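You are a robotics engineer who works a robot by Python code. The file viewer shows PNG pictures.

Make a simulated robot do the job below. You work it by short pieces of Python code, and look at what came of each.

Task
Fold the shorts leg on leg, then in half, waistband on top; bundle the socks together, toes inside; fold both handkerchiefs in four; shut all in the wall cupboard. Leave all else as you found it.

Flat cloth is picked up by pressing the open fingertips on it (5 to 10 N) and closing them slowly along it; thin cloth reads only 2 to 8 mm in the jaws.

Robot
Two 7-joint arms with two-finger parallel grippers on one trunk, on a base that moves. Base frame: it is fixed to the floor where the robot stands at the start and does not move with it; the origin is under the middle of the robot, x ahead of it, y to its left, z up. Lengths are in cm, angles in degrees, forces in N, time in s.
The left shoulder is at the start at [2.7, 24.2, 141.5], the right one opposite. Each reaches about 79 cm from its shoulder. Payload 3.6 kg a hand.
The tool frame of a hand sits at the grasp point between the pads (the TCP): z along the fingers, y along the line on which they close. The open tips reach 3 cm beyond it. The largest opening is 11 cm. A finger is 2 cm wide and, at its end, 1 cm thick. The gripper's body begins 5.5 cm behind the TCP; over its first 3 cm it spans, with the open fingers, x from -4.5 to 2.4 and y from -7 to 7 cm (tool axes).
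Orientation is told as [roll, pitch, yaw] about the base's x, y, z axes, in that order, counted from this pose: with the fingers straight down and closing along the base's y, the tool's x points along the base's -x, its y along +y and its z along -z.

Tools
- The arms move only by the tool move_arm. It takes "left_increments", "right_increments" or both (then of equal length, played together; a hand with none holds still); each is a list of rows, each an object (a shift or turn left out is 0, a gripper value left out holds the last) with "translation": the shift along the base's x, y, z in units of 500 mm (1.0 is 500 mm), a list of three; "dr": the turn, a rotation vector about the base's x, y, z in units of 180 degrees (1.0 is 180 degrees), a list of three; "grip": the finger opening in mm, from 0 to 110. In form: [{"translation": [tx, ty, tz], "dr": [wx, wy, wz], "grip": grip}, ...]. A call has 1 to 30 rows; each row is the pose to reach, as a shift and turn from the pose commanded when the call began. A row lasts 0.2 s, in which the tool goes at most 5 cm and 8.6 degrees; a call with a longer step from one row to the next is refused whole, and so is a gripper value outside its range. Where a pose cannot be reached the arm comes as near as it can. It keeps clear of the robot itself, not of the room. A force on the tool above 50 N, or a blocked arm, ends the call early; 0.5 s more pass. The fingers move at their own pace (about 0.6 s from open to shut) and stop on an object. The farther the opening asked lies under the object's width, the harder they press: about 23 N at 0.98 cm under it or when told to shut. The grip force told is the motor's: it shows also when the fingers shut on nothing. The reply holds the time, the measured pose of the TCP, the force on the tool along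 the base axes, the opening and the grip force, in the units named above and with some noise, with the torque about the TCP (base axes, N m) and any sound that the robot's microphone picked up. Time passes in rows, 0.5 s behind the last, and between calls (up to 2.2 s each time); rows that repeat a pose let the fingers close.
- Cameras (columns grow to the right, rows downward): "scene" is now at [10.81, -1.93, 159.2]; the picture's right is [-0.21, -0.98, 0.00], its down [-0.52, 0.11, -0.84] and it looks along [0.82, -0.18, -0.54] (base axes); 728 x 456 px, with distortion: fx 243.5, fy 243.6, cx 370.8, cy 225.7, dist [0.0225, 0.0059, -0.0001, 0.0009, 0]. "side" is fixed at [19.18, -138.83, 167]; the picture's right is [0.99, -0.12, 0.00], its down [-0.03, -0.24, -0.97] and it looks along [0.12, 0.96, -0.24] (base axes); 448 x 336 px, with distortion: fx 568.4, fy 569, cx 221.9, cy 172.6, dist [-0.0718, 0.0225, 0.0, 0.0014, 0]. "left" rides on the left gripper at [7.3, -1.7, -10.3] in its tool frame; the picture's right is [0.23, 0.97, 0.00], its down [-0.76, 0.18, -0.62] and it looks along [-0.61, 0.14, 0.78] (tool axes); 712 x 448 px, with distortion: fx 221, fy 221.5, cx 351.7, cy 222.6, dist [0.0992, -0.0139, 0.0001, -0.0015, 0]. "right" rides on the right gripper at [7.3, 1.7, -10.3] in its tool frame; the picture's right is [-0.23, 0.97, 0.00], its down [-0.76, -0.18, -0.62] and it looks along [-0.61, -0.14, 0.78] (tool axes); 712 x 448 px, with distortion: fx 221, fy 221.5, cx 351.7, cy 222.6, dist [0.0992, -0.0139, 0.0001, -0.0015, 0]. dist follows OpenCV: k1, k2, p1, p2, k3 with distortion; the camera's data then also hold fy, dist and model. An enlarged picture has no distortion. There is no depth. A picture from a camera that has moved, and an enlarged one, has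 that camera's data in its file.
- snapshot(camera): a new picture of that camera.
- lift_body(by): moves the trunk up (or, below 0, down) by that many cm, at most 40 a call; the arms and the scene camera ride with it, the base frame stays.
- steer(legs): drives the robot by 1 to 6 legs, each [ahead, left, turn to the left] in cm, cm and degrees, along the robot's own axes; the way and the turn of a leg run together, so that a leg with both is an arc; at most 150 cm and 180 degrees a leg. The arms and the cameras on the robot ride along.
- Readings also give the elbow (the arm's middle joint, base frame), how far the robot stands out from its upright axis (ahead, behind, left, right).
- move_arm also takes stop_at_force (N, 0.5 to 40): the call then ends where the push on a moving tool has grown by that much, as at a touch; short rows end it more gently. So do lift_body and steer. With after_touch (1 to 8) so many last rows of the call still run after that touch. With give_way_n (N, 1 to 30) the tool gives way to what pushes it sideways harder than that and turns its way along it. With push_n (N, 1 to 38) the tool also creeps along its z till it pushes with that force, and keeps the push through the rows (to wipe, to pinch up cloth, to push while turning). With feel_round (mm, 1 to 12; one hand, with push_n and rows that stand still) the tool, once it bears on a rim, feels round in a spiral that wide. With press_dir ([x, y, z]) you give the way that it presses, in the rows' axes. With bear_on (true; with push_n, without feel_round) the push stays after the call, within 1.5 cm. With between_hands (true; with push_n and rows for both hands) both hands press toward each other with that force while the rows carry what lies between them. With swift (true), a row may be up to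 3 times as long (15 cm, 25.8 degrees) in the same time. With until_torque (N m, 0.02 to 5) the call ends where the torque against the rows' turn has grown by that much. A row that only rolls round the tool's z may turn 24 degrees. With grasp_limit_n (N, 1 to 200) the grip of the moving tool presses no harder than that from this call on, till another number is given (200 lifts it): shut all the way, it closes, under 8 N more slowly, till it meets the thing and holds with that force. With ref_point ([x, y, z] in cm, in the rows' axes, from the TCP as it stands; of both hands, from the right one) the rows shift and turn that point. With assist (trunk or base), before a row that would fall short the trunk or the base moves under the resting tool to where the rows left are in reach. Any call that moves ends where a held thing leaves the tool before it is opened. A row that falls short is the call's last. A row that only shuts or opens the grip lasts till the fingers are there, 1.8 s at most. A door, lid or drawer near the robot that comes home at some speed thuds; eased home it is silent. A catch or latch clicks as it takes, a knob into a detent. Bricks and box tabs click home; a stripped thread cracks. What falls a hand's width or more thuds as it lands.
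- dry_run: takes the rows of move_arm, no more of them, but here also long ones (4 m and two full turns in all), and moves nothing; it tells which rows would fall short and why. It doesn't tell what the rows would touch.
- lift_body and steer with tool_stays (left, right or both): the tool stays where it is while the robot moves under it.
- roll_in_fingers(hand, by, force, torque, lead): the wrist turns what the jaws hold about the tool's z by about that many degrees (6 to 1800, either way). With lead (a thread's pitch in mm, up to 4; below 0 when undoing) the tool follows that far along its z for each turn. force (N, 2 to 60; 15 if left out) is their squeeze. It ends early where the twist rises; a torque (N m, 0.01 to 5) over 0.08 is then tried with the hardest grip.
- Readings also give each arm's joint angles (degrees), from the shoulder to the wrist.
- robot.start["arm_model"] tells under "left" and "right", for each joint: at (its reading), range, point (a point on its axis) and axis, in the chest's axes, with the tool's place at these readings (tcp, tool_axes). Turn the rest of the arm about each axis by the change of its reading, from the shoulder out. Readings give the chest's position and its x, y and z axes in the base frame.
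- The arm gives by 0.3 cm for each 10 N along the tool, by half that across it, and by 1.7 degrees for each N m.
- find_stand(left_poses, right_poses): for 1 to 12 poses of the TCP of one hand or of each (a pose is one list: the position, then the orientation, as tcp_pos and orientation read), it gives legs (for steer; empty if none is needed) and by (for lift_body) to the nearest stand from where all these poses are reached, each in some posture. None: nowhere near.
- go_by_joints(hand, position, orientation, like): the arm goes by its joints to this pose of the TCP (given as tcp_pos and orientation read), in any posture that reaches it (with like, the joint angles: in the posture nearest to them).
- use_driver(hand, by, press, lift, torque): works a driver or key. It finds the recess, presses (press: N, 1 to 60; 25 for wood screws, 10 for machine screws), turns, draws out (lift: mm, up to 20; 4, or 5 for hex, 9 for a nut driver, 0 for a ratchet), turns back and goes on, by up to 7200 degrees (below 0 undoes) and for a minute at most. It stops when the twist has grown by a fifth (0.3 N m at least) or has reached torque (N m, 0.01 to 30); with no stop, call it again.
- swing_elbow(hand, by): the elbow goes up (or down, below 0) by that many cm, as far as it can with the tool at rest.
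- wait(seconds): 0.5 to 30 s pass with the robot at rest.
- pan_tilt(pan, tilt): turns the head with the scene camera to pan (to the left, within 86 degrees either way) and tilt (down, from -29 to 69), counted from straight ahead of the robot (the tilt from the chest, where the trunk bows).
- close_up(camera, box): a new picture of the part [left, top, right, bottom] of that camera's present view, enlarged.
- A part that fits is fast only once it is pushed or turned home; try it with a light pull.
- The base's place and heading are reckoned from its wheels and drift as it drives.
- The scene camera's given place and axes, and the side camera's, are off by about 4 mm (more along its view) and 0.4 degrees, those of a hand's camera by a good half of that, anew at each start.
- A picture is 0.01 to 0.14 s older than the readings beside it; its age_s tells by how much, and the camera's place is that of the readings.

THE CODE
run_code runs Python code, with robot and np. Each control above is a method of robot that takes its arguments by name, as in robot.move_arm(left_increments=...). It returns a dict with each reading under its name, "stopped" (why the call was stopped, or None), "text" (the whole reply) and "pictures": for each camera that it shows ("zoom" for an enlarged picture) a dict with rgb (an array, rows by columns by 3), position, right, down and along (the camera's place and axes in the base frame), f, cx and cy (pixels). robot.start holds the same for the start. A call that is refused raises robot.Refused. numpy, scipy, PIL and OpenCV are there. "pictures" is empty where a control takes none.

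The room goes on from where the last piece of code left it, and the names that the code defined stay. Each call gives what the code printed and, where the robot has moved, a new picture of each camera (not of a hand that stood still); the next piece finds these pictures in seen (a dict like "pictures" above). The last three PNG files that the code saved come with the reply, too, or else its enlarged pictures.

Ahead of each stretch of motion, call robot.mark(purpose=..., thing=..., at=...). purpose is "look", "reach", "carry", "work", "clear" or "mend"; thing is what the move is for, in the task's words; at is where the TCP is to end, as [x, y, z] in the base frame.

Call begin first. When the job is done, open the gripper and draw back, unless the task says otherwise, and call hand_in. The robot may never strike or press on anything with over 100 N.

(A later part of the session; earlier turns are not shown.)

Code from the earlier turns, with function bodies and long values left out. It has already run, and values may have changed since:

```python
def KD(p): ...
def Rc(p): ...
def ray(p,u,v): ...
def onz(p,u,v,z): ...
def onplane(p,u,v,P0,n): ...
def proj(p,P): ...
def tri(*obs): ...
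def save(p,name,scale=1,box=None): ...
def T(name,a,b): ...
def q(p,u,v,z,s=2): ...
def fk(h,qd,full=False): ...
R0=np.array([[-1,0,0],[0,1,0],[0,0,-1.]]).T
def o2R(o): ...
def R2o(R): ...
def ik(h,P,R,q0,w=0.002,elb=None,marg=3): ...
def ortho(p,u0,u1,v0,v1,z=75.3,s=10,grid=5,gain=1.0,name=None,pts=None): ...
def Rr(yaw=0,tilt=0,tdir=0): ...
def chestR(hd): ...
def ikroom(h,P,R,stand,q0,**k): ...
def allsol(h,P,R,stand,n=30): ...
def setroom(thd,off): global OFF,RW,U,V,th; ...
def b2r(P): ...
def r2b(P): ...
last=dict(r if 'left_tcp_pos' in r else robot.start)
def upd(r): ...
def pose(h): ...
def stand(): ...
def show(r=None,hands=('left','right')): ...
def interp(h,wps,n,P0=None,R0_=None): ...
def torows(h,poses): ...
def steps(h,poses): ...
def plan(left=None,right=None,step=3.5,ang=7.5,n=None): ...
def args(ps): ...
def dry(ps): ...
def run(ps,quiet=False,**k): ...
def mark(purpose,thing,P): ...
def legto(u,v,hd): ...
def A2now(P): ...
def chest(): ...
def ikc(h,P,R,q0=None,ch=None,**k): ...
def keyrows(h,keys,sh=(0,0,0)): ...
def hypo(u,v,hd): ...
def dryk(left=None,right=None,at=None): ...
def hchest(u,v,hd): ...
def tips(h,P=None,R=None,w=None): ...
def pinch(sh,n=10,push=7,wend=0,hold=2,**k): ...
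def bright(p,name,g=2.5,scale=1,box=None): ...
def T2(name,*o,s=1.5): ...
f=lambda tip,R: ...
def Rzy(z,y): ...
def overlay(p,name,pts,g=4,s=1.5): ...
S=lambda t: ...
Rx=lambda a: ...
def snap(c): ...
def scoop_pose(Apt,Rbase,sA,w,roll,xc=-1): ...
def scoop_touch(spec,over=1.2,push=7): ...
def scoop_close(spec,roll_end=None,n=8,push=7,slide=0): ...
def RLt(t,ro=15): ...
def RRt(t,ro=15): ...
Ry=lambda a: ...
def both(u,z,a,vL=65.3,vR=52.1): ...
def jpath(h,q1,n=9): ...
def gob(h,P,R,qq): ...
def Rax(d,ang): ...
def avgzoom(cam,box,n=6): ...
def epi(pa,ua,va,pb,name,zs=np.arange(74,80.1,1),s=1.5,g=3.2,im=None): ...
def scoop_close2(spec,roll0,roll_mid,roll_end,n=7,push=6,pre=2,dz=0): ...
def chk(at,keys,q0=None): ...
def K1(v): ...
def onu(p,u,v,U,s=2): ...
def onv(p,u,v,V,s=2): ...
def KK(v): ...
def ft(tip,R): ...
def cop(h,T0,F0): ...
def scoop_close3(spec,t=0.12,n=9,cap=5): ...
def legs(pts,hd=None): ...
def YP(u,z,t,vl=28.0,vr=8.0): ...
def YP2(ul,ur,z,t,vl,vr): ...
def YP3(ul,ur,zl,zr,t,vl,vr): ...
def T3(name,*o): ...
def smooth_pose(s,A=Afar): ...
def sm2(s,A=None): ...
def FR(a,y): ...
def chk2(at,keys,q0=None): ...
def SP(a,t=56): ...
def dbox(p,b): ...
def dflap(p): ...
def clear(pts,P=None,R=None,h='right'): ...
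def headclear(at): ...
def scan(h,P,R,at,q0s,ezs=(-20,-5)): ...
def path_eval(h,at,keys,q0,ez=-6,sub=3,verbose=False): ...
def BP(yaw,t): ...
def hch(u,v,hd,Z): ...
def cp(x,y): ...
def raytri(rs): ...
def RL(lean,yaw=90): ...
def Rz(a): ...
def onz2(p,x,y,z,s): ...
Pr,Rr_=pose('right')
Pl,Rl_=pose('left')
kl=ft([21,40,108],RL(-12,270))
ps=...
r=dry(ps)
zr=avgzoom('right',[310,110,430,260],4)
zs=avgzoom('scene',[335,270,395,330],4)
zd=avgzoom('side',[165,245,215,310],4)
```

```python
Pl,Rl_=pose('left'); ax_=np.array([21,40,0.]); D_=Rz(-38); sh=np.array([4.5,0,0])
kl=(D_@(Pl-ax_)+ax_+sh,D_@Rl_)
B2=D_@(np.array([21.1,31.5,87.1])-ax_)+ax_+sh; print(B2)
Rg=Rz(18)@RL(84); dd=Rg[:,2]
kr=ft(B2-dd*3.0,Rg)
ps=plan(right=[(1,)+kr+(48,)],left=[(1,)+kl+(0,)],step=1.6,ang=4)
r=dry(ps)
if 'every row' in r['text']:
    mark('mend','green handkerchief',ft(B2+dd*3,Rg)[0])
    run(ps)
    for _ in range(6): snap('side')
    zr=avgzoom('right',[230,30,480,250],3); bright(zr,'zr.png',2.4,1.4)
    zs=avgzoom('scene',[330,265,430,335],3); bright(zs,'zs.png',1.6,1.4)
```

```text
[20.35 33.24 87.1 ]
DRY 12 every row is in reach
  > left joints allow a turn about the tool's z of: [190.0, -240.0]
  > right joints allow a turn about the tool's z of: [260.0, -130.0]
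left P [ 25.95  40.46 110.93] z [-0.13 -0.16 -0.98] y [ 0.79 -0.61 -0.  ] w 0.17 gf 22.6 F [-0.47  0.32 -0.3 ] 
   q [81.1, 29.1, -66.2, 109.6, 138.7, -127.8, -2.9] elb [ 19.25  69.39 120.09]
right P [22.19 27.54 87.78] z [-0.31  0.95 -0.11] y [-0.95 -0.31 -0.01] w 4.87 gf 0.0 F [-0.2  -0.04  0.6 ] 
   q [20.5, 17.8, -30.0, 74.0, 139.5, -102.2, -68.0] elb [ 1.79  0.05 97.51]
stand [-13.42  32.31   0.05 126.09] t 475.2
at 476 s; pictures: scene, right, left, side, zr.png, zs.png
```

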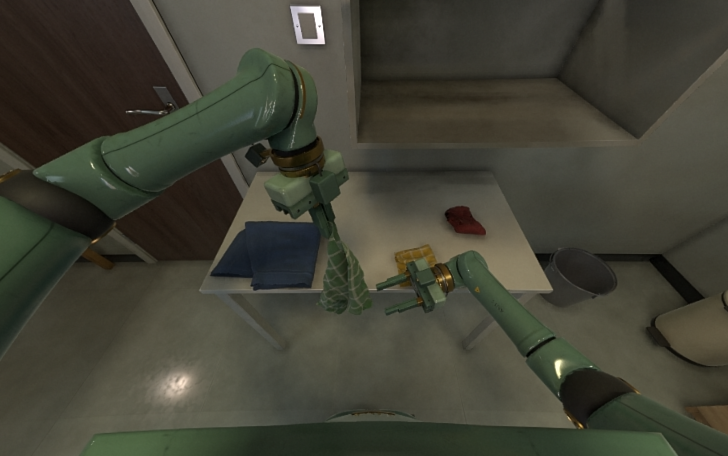

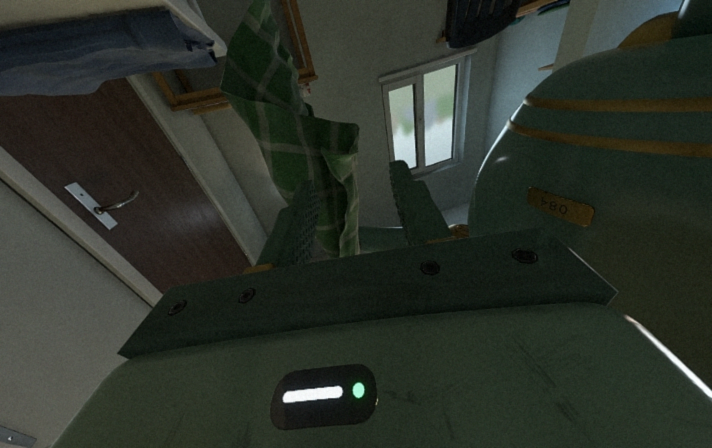

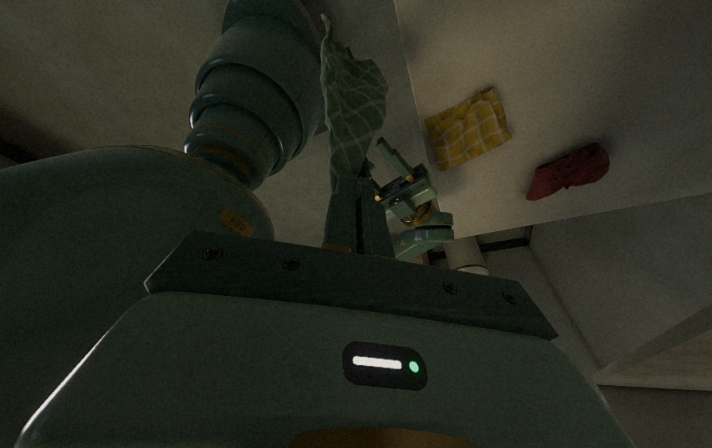

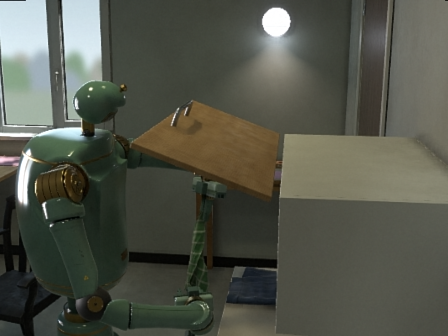

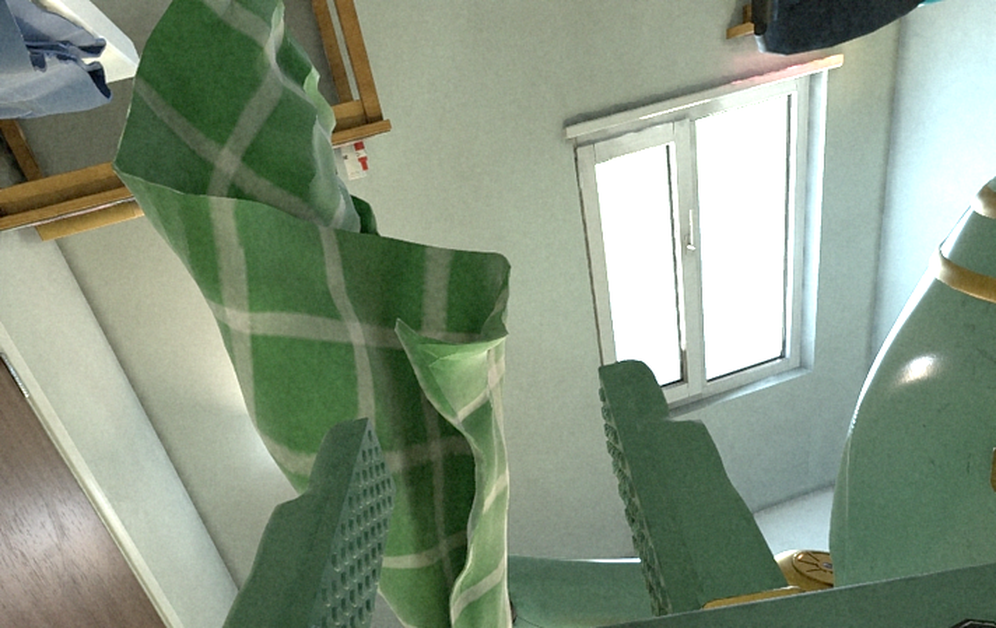

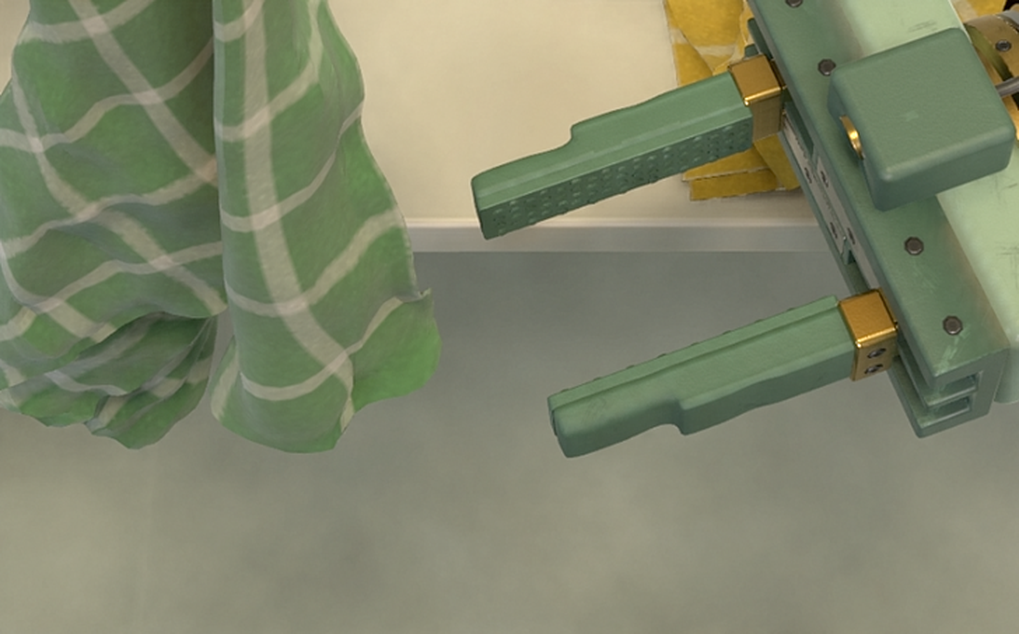

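```python
h1=T3('hem s1',(zr,458,420,1.4),(zs,420,297,1.4))
T3('hem s2',(zr,475,520,1.4),(zs,398,210,1.4))
cc=T3('corner tip',(zr,398,320,1.4),(zs,430,290,1.4))
T3('cell bulge',(zr,420,345,1.4),(zs,436,370,1.4))
c1=T3('col1 s1',(zr,493,380,1.4),(zs,338,360,1.4))
T3('side col1',(zr,503,340,1.4),(zs,352,412,1.4))
T3('ridge bottom',(zr,508,262,1.4),(zs,225,422,1.4))
Pr,Rr_=pose('right'); print([np.round(Rr_.T@(x-Pr),1) for x in (h1,cc,c1)])
```

```text
hem s1 [21.93 32.51 87.67] [0.39, 0.39]
hem s2 [22.34 33.1  91.06] [0.68, 0.68]
corner tip [22.98 32.24 84.99] [0.68, 0.68]
cell bulge [21.77 32.11 85.26] [0.3, 0.3]
col1 s1 [20.36 34.49 87.58] [0.38, 0.38]
side col1 [19.73 34.17 86.43] [0.17, 0.17]
ridge bottom [19.07 37.21 85.34] [0.96, 0.96]
[array([-0.4, -1.3,  4.8]), array([ 2.3, -2.2,  4.5]), array([-0.6, -0.4,  7.2])]
at 476 s; pictures: none, as the robot has not moved
```

```python
Rg=Rz(32)@RL(84); dd=Rg[:,2]; H=np.array([22.1,32.4,86.9])
kr=ft(H+dd*3.1,Rg)
ps=plan(right=[(.45,)+ft(H-dd*.6,Rz(28)@RL(84))+(48,),(1,)+kr+(48,)],step=1.5,ang=4)
ps['right']+=[kr+(32,),kr+(16,),kr+(0,),kr+(0,),kr+(0,)]
r=dry(ps)
if 'every row' in r['text']:
    run(ps)
    zr=avgzoom('right',[230,30,480,250],3); bright(zr,'zr.png',2.4,1.4)
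    zs=avgzoom('scene',[330,265,430,335],3); bright(zs,'zs.png',1.6,1.4)
```

```text
DRY 11 every row is in reach
  > right joints allow a turn about the tool's z of: [250.0, -130.0]
right P [22.13 32.49 86.94] z [-0.53  0.84 -0.11] y [-0.85 -0.53  0.  ] w 0.17 gf 23.1 F [-0.31  0.04  0.2 ] 
   q [31.9, 8.5, -38.4, 56.4, 144.0, -114.8, -67.7] elb [ 7.38  5.41 99.2 ]
stand [-13.42  32.31   0.05 126.09] t 478.7
at 479 s; pictures: scene, right, side, zr.png, zs.png
```

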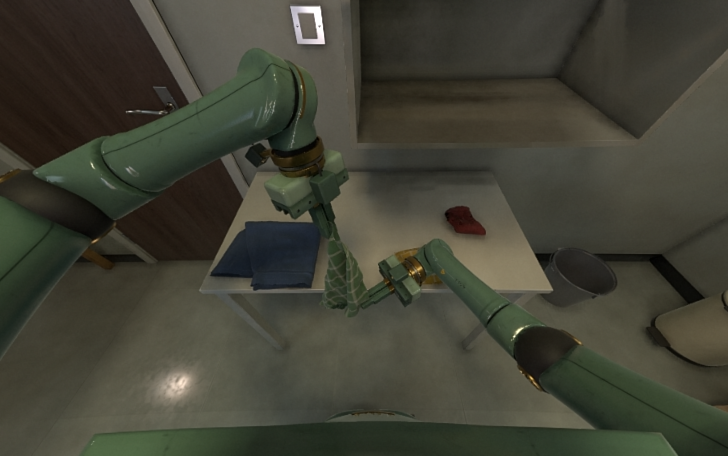

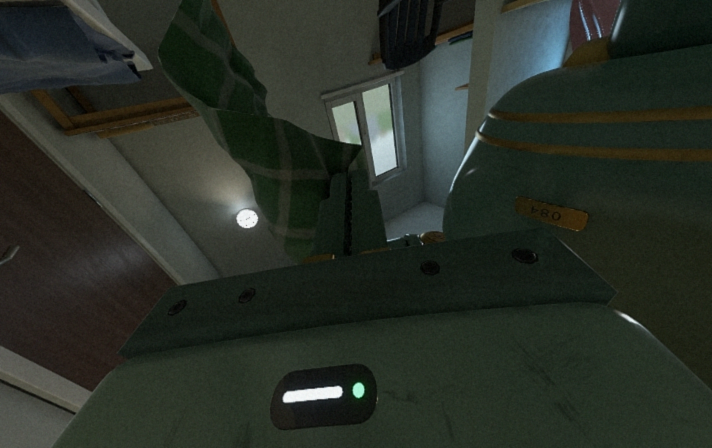

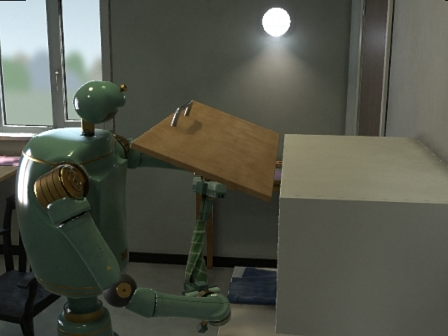

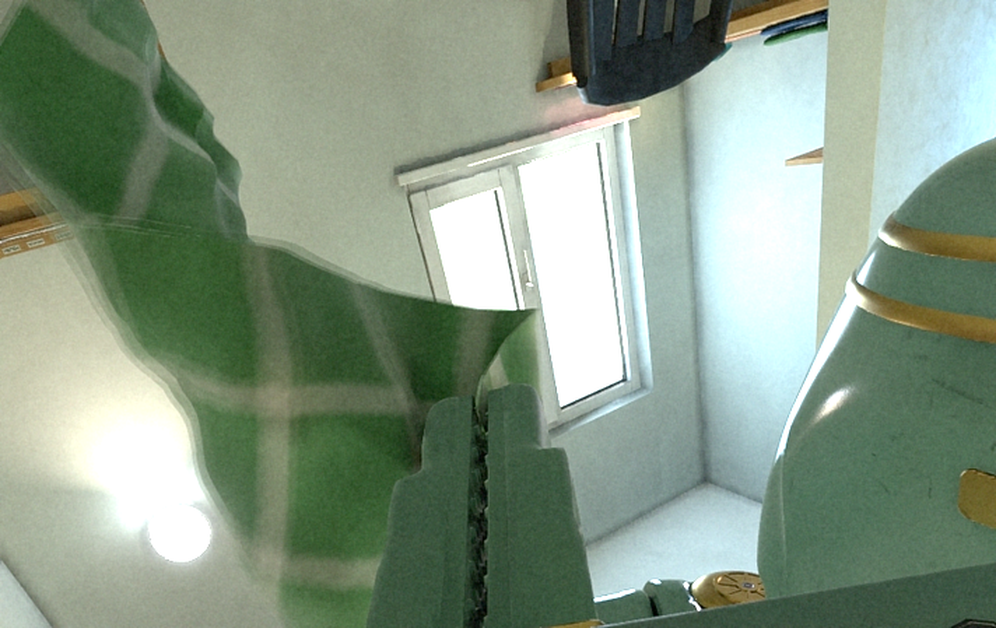

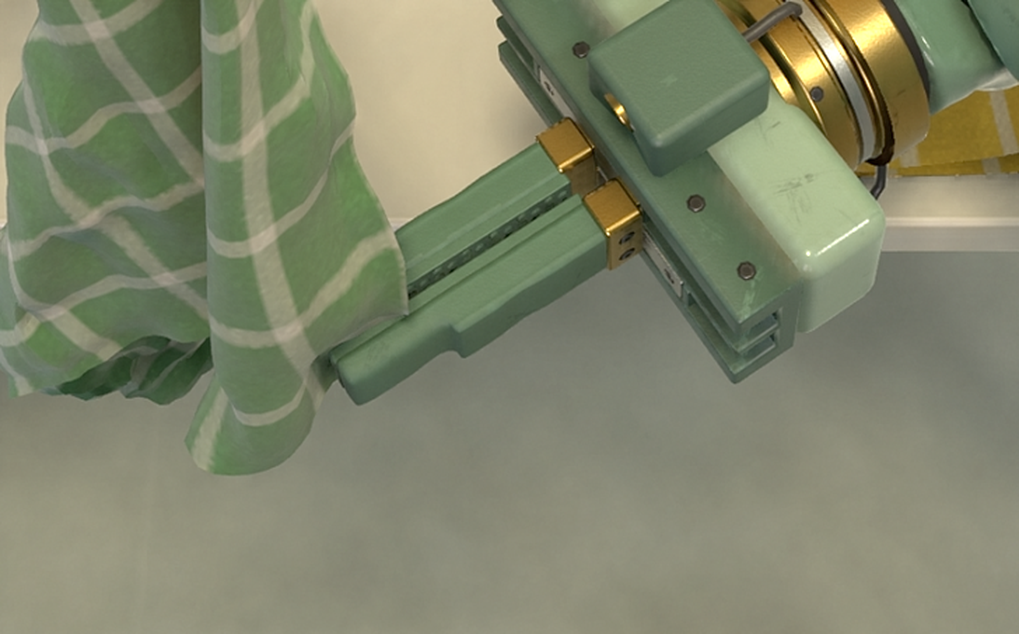

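```python
kl=ft([22,42.8,97],BP(270,10)); kr=ft([22,21.8,97],BP(90,10))
ps=plan(left=[(.5,)+ft([23.5,42,103.5],RL(-6,251))+(0,),(1,)+kl+(0,)],right=[(.5,)+ft([21,27,90.5],Rz(16)@RL(45))+(0,),(1,)+kr+(0,)],step=2,ang=6)
print([round(float(np.linalg.norm((a[0]+3*a[1][:,2])-(b[0]+3*b[1][:,2]))),1) for a,b in zip(ps['left'],ps['right'])])
r=dry(ps)
if 'every row' in r['text']:
    mark('mend','green handkerchief',kl[0])
    run(ps)
    for _ in range(4): snap('side')
    zs=avgzoom('scene',[280,230,460,345],3); bright(zs,'zs.png',1.6,1.4)
    zd=avgzoom('side',[140,210,270,336],3); bright(zd,'z.png',1.8,2.2)
```

```text
[22.2, 22.0, 21.7, 21.4, 21.2, 20.9, 20.7, 20.5, 20.2, 20.0, 19.8, 19.7, 19.7, 19.8, 19.9, 20.0, 20.2, 20.5, 20.7, 21.0]
DRY 20 every row is in reach
  > left joints allow a turn about the tool's z of: [230.0, -130.0]
  > right joints allow a turn about the tool's z of: [130.0, -230.0]
left P [21.43 42.79 99.91] z [ 0.18  0.   -0.98] y [ 0.98 -0.    0.18] w 0.17 gf 23.0 F [ 0.    0.51 -0.8 ] 
   q [70.9, 33.6, -81.0, 129.5, 103.9, -123.5, 43.8] elb [ 16.64  71.42 115.11]
right P [21.43 21.75 99.88] z [ 0.18  0.   -0.98] y [-0.98 -0.   -0.18] w 0.17 gf 23.3 F [-0.15  0.28 -0.4 ] 
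   q [62.5, 32.6, -72.3, 129.7, 106.8, -133.7, 46.4] elb [ 15.22  -6.22 111.78]
stand [-13.42  32.31   0.05 126.17] t 483.7
at 485 s; pictures: scene, right, left, side, zs.png, z.png
```

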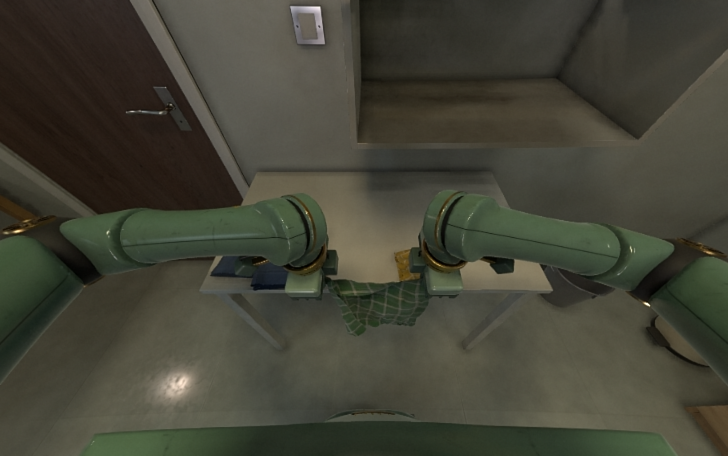

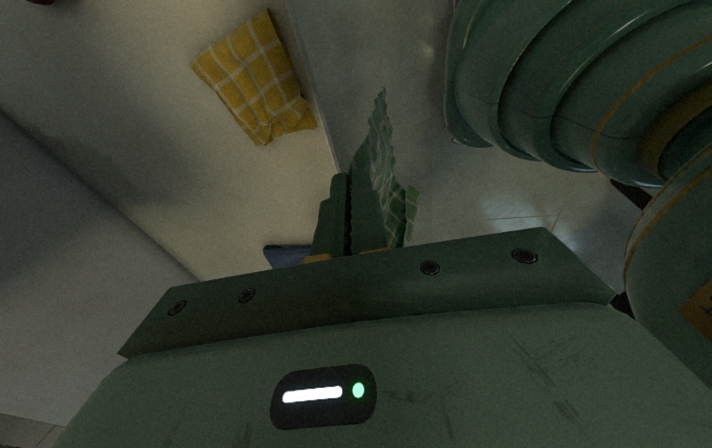

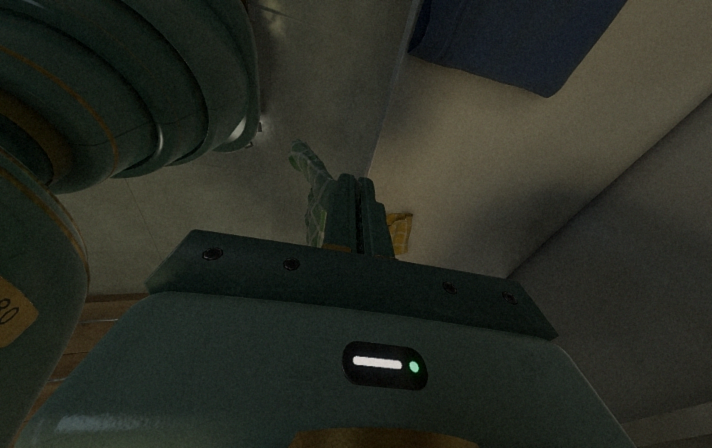

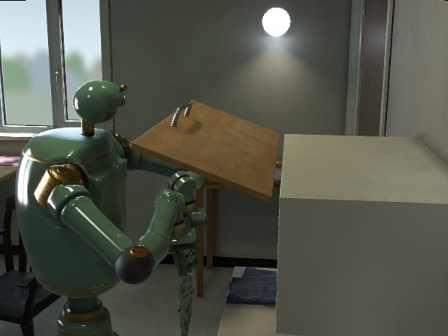

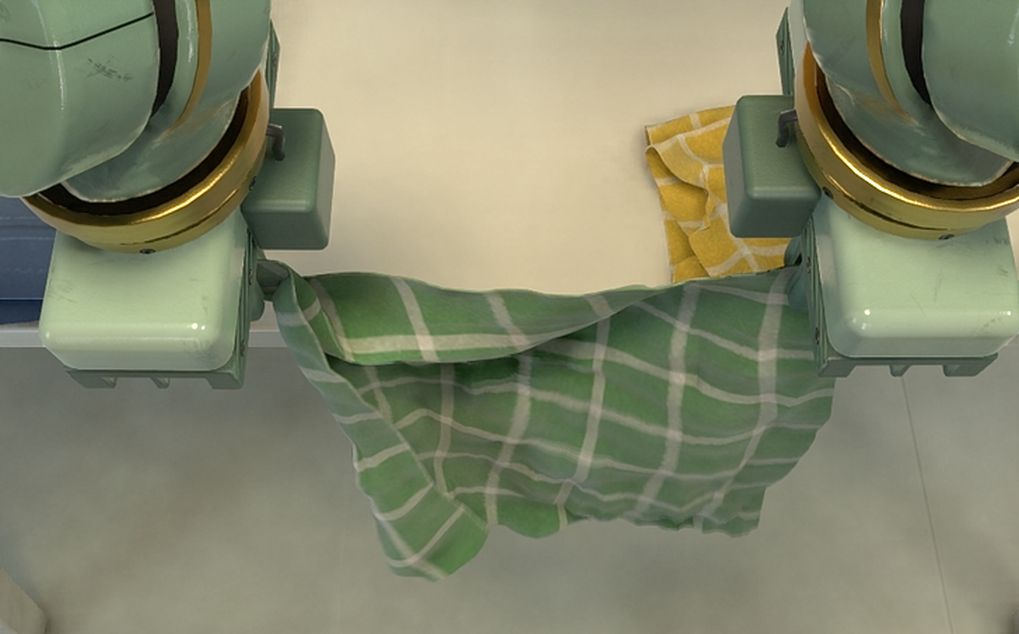

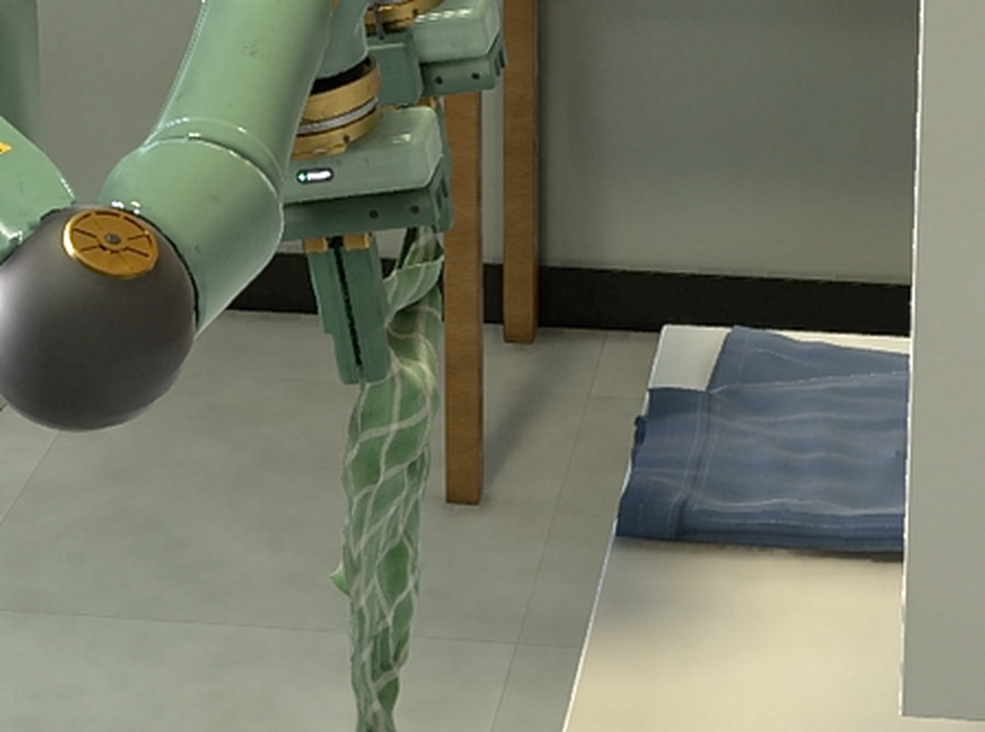

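```python
zs=avgzoom('scene',[305,265,385,340],4); bright(zs,'zs.png',1.7,1.4)
zl=avgzoom('left',[270,120,420,260],4); bright(zl,'zl.png',3,1.4)
zr=avgzoom('right',[310,70,450,260],4); bright(zr,'zr.png',3,1.4)
```

```text
at 485 s; pictures: zs.png, zl.png, zr.png
```

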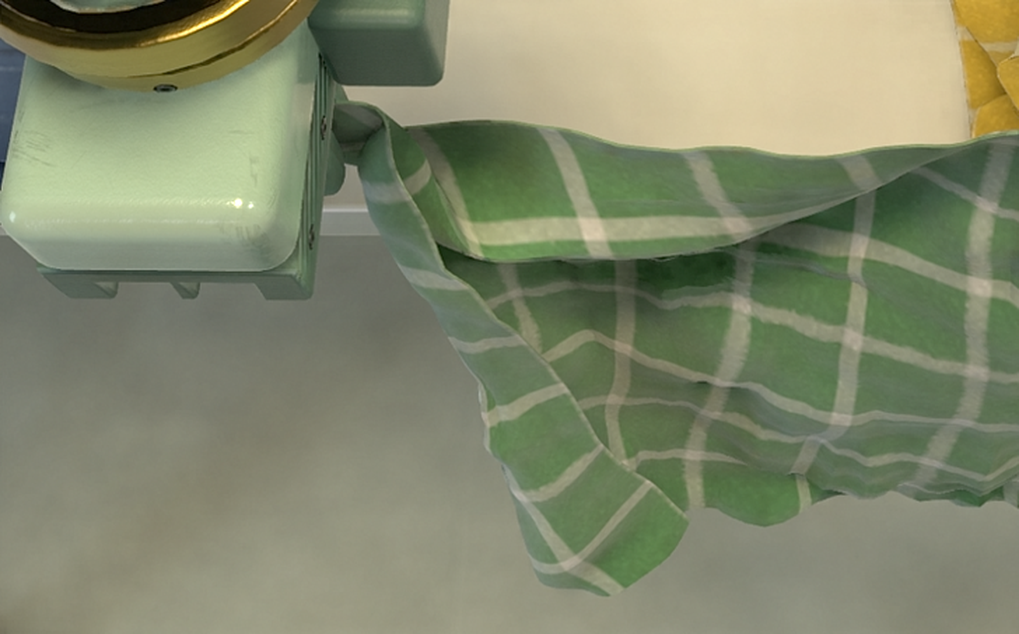

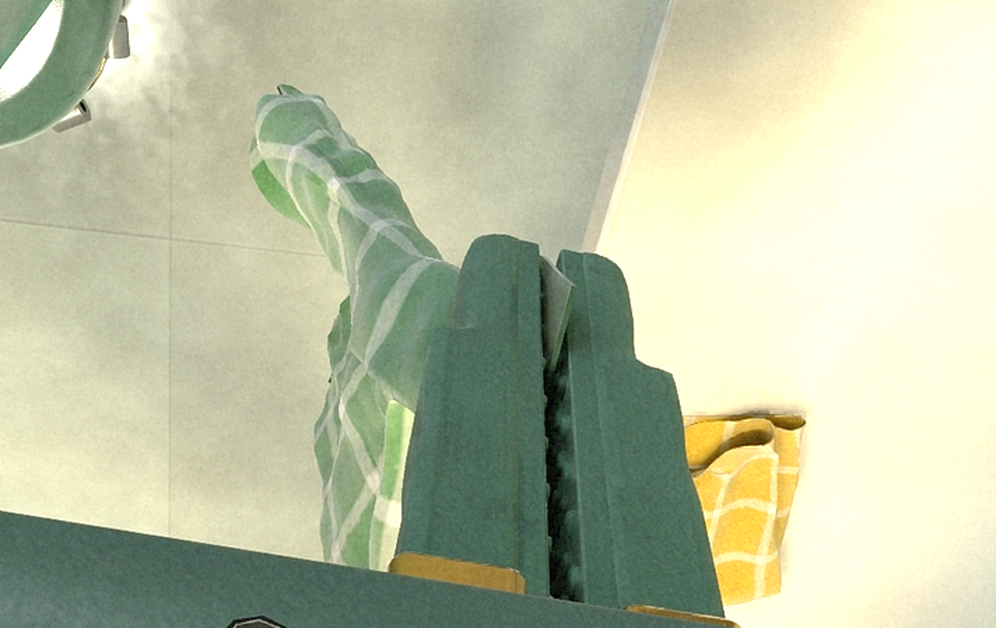

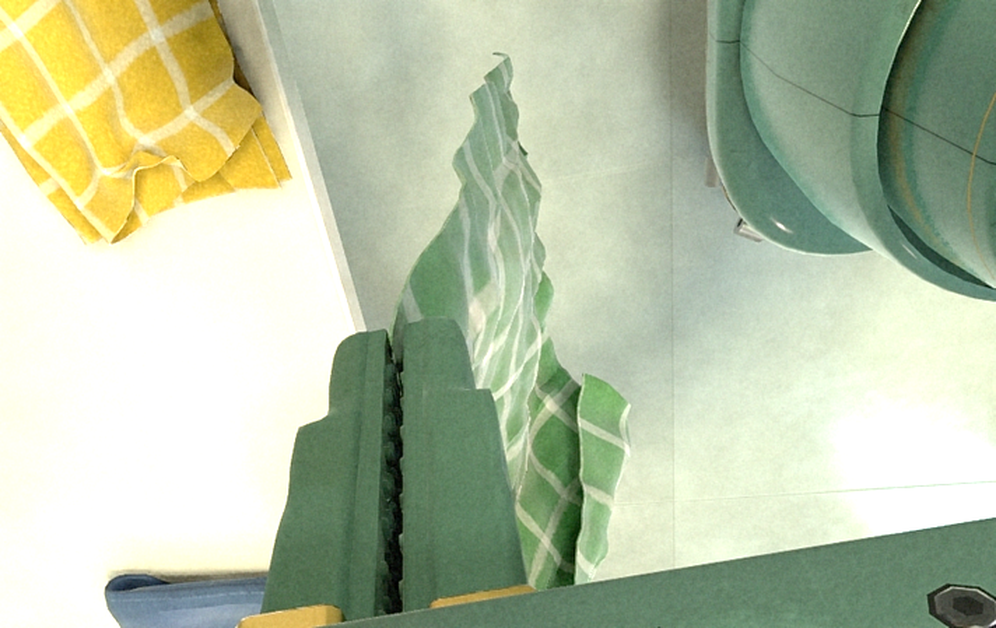

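```python
def Rt(t): return Rr(0,t,0)@R0.T
for lean in (-45,-60):
  for tf in (20,45):
    LM=lambda t,l=lean: Rt(t)@Rx(l)@Rr(90)
    keys=[ft([22,42.8,97],BP(225,5)),ft([22,42.8,97],RL(-10,180)),ft([22,42.8,96],RL(-25,135)),ft([22,42.8,95],LM(0)),ft([27,43.8,82],LM(0)),ft([40,43.8,80],LM(0)),ft([52,43.8,83],LM(0)),ft([44,43.8,82],LM(tf/2)),ft([34,43.8,76.5],LM(tf))]
    print(lean,tf); 
    print(path_eval('left',stand(),keys,last['left_joint angles'],ez=None,verbose=(lean==-60 and tf==45))[:3])
    dryk(keys)
```

```text
-45 20
(22.4, 3, (4.4, 'table21'))
None left hand would fall short: row 5, 6, 7, 8, 9 (row 5: joint 6, 7 at its end (1 is at the shoulder); short by 12.8 cm and 0.0 degrees; another posture of the arm reaches the last pose; with assist the robot looks for a place from which the rows are in reach)
-45 45
(30.0, 3, (3.0, 'table21'))
None left hand would fall short: row 5, 6, 7, 8, 9 (row 5: joint 6, 7 at its end (1 is at the shoulder); short by 12.8 cm and 0.0 degrees; another posture of the arm reaches the last pose; with assist the robot looks for a place from which the rows are in reach)
-60 20
(25.2, 3, (2.0, 'table21'))
None left hand would fall short: row 4, 5, 6, 7, 8, 9 (row 4: the arm would meet the robot's body; short by 0.4 cm and 9.0 degrees; another posture of the arm reaches the last pose; with assist the robot looks for a place from which the rows are in reach)
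-60 45
   [ 22.  43. 100.] [  66.   34.  -74.  127.  111. -129.   -2.] e 0.0 elb [ 16.  71. 113.] wr [ 20.  43. 119.] d 32 (19.3, 'flap18')
   [ 22.  43. 100.] [  53.   36.  -58.  126.  112. -127.  -58.] e 0.0 elb [ 13.  72. 109.] wr [ 22.  47. 119.] d 32 (20.3, 'flap18')
   [22. 44. 99.] [  33.   36.  -37.  127.  106. -120. -123.] e 0.0 elb [  6.  73. 104.] wr [ 22.  52. 116.] d 32 (20.4, 'floor20')
   [22. 45. 96.] [  10.   -0.   11.  120.  139. -161. -169.] e 3.3 elb [-3. 56. 95.] wr [ 22.  62. 109.] d 35 (22.2, 'table22')
   [27. 46. 84.] [  14.    1.    9.  105.  131. -161. -169.] e 13.6 elb [-1. 57. 96.] wr [ 27.  61. 105.] d 41 (8.4, 'table22')
   [40. 46. 82.] [  29.   -1.   10.   87.  124. -161. -169.] e 18.8 elb [ 7. 56. 99.] wr [ 35.  61. 106.] d 48 (6.3, 'table21')
   [52. 46. 84.] [  43.   -2.   14.   74.  119. -161. -169.] e 22.7 elb [ 13.  56. 103.] wr [ 40.  62. 110.] d 52 (9.3, 'table21')
   [43. 46. 83.] [  31.    0.    7.   99.  124. -161. -169.] e 25.4 elb [ 8. 57. 99.] wr [ 33.  60. 113.] d 43 (7.5, 'table23')
   [33. 46. 78.] [  18.    4.   -1.  124.  122. -161. -169.] e 33.1 elb [ 2. 58. 96.] wr [ 23.  57. 115.] d 33 (1.2, 'table21')
(33.1, 3, (1.2, 'table21'))
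None left hand would fall short: row 4, 5, 6, 7, 8, 9 (row 4: the arm would meet the robot's body; short by 0.4 cm and 9.0 degrees; another posture of the arm reaches the last pose; with assist the robot looks for a place from which the rows are in reach)
at 485 s; pictures: scene, side
```

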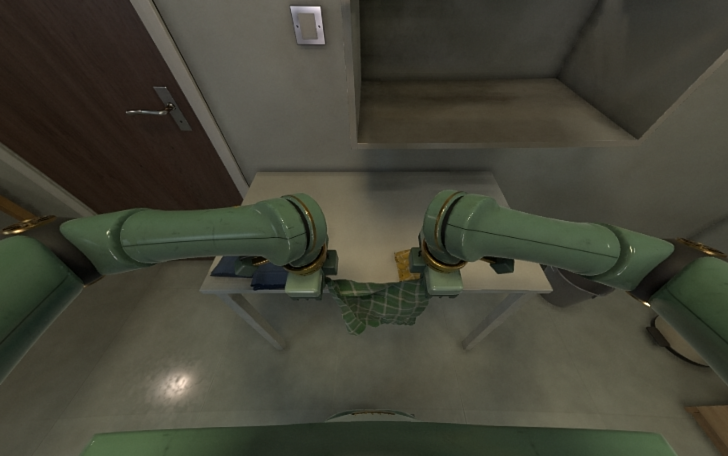

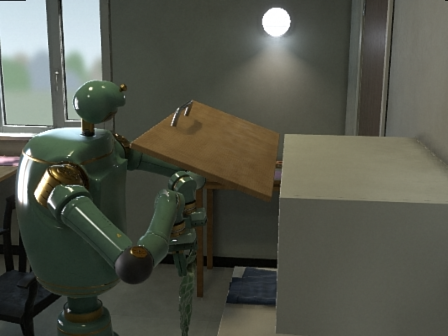

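```python
kr=ft([22,29,108],RL(-5)); kl=ft([22,36.5,88.5],RL(-62,270))
ps=plan(left=[(.5,)+ft([22,43.5,93],RL(-30,270))+(0,),(1,)+kl+(0,)],right=[(.5,)+ft([22,26,103],BP(90,5))+(0,),(1,)+kr+(0,)],step=2,ang=6)
print([round(float(np.linalg.norm((a[0]+3*a[1][:,2])-(b[0]+3*b[1][:,2]))),1) for a,b in zip(ps['left'],ps['right'])])
ex=[kl+(25,),kl+(45,),ft([22,38,88.5],RL(-66,270))+(48,),ft([22,40.5,88],RL(-72,270))+(48,),ft([22,43,87.5],RL(-78,270))+(48,),ft([22,44,87],RL(-82,270))+(48,)]
ps['left']+=ex; ps['right']+=[ps['right'][-1]]*len(ex)
r=dry(ps)
if 'every row' in r['text']:
    mark('mend','green handkerchief',ex[-1][0])
    run(ps)
    for _ in range(6): snap('side')
    zl=avgzoom('left',[210,20,500,260],3); bright(zl,'zl.png',2.4,1.4)
    zs=avgzoom('scene',[305,235,445,345],3); bright(zs,'zs.png',1.6,1.4)
    zd=avgzoom('side',[130,190,270,336],3); bright(zd,'z.png',1.8,2.2)
```

```text
[21.0, 20.9, 20.7, 20.5, 20.2, 20.1, 20.2, 20.1, 20.0, 20.1, 20.2, 20.5, 20.9]
DRY 19 every row is in reach
  > left joints allow a turn about the tool's z of: [130.0, -270.0]
  > right joints allow a turn about the tool's z of: [180.0, -250.0]
left P [21.97 47.11 87.44] z [-0.   -0.99 -0.13] y [ 1. -0. -0.] w 4.79 gf 0.2 F [-0.1  -0.02 -0.2 ] 
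   q [11.8, 38.3, -33.0, 84.8, 149.0, -78.1, -83.9] elb [ -3.33  74.62 101.1 ]
right P [ 22.    29.27 111.02] z [-0.   -0.08 -1.  ] y [-1. -0.  0.] w 0.17 gf 22.8 F [-0.23  0.16 -1.  ] 
   q [90.6, 15.8, -78.2, 112.2, 140.8, -134.7, 56.3] elb [ 22.     2.41 124.32]
stand [-13.42  32.31   0.05 126.22] t 489.9
at 492 s; pictures: scene, right, left, side, zl.png, zs.png, z.png
```

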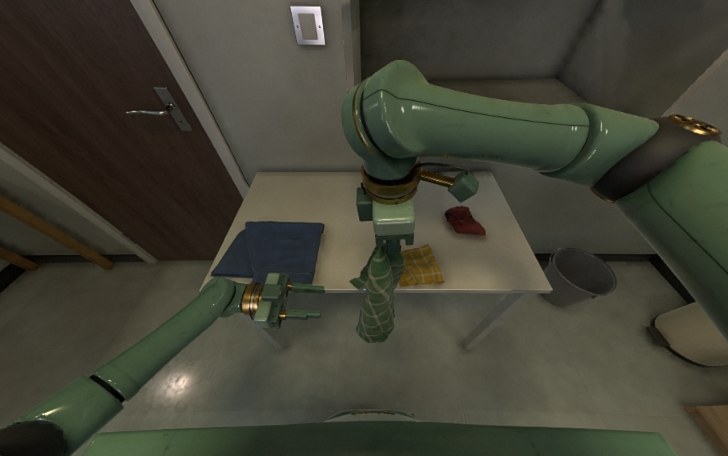

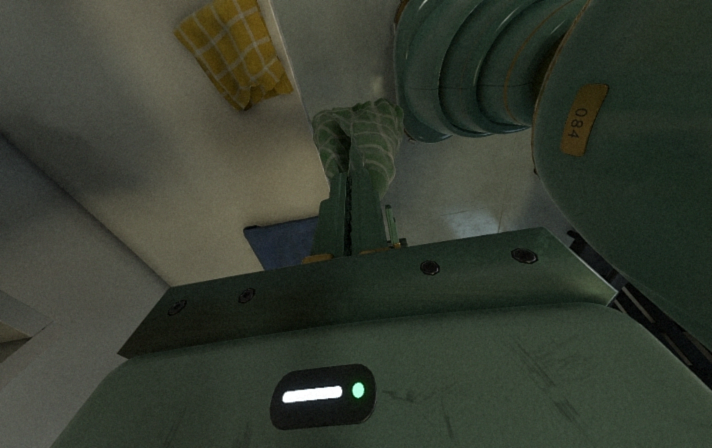

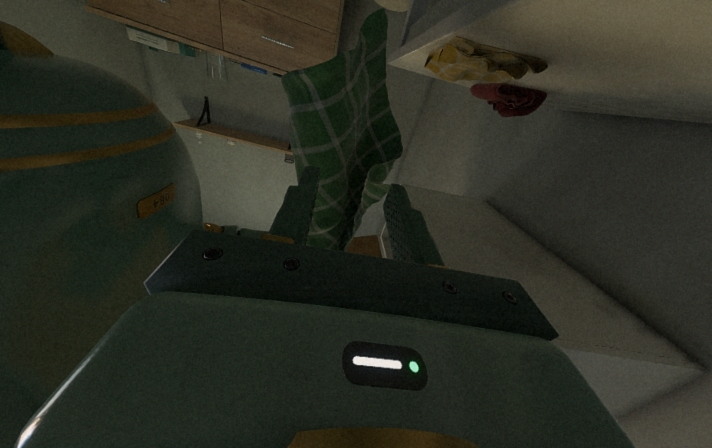

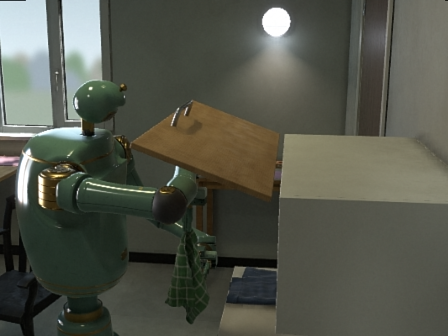

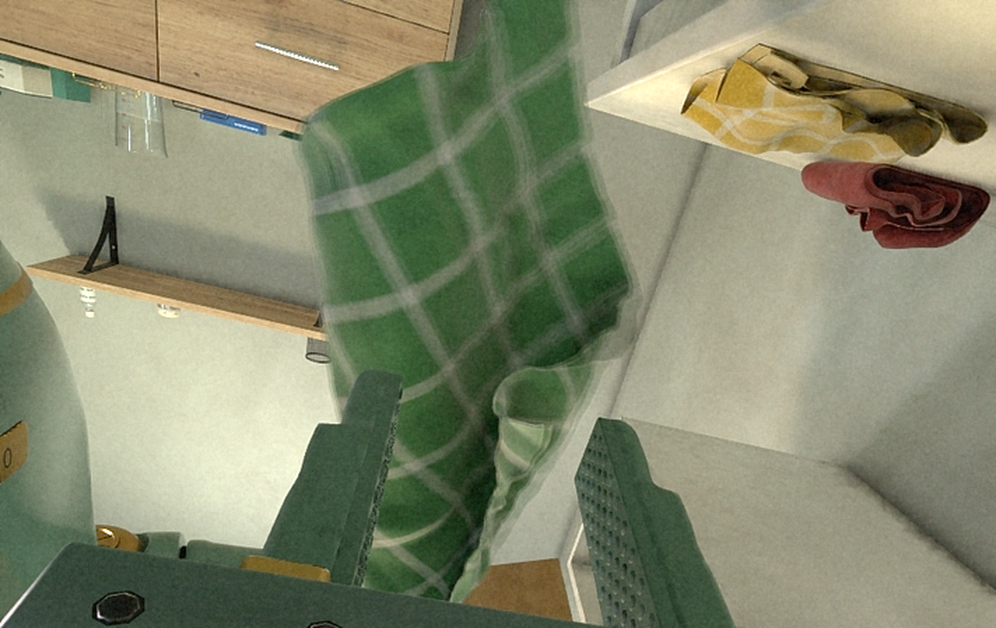

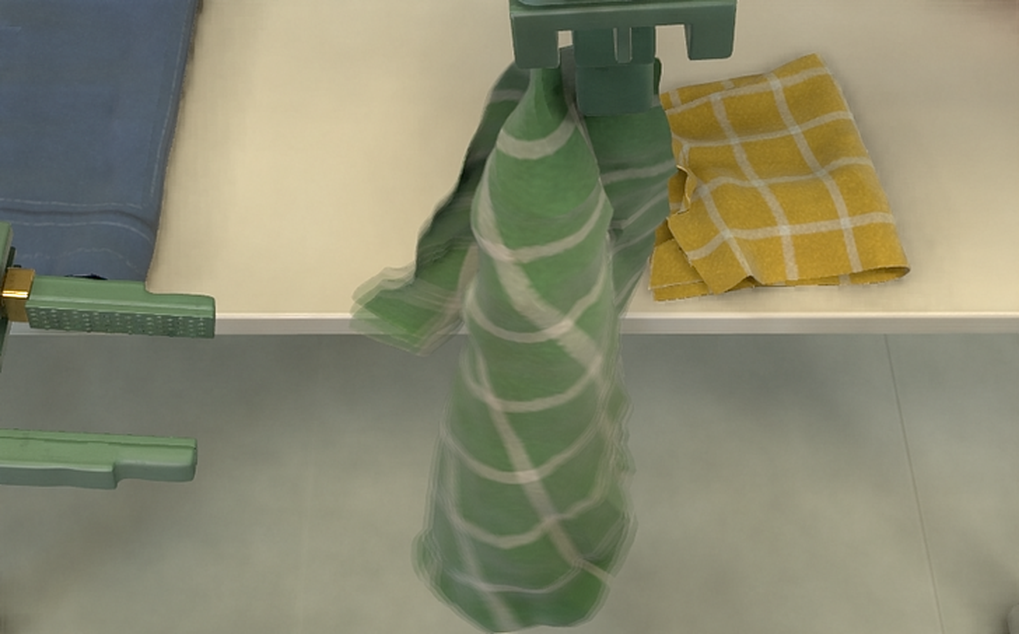

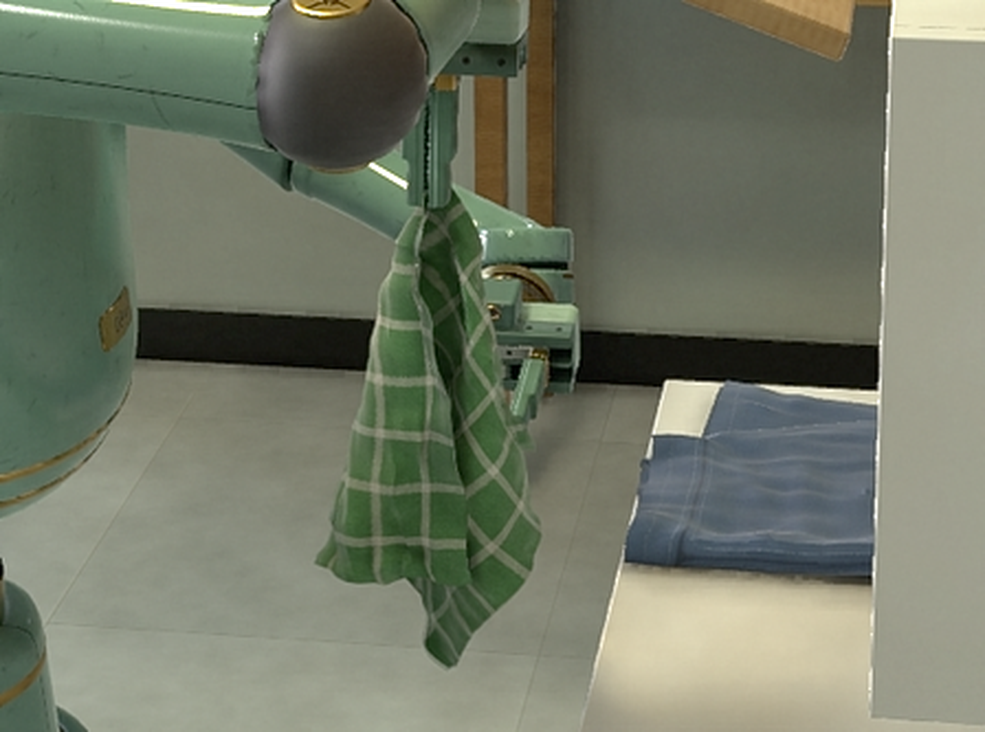

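```python
upd(robot.wait(seconds=2))
zl=avgzoom('left',[260,0,440,260],3); bright(zl,'zl.png',2.6,1.6)
zs=avgzoom('scene',[335,230,425,350],3); bright(zs,'zs.png',1.7,1.6)
zd=avgzoom('side',[155,215,225,330],3); bright(zd,'z.png',1.9,2.4)
```

```text
at 496 s; pictures: scene, side, zl.png, zs.png, z.png
```

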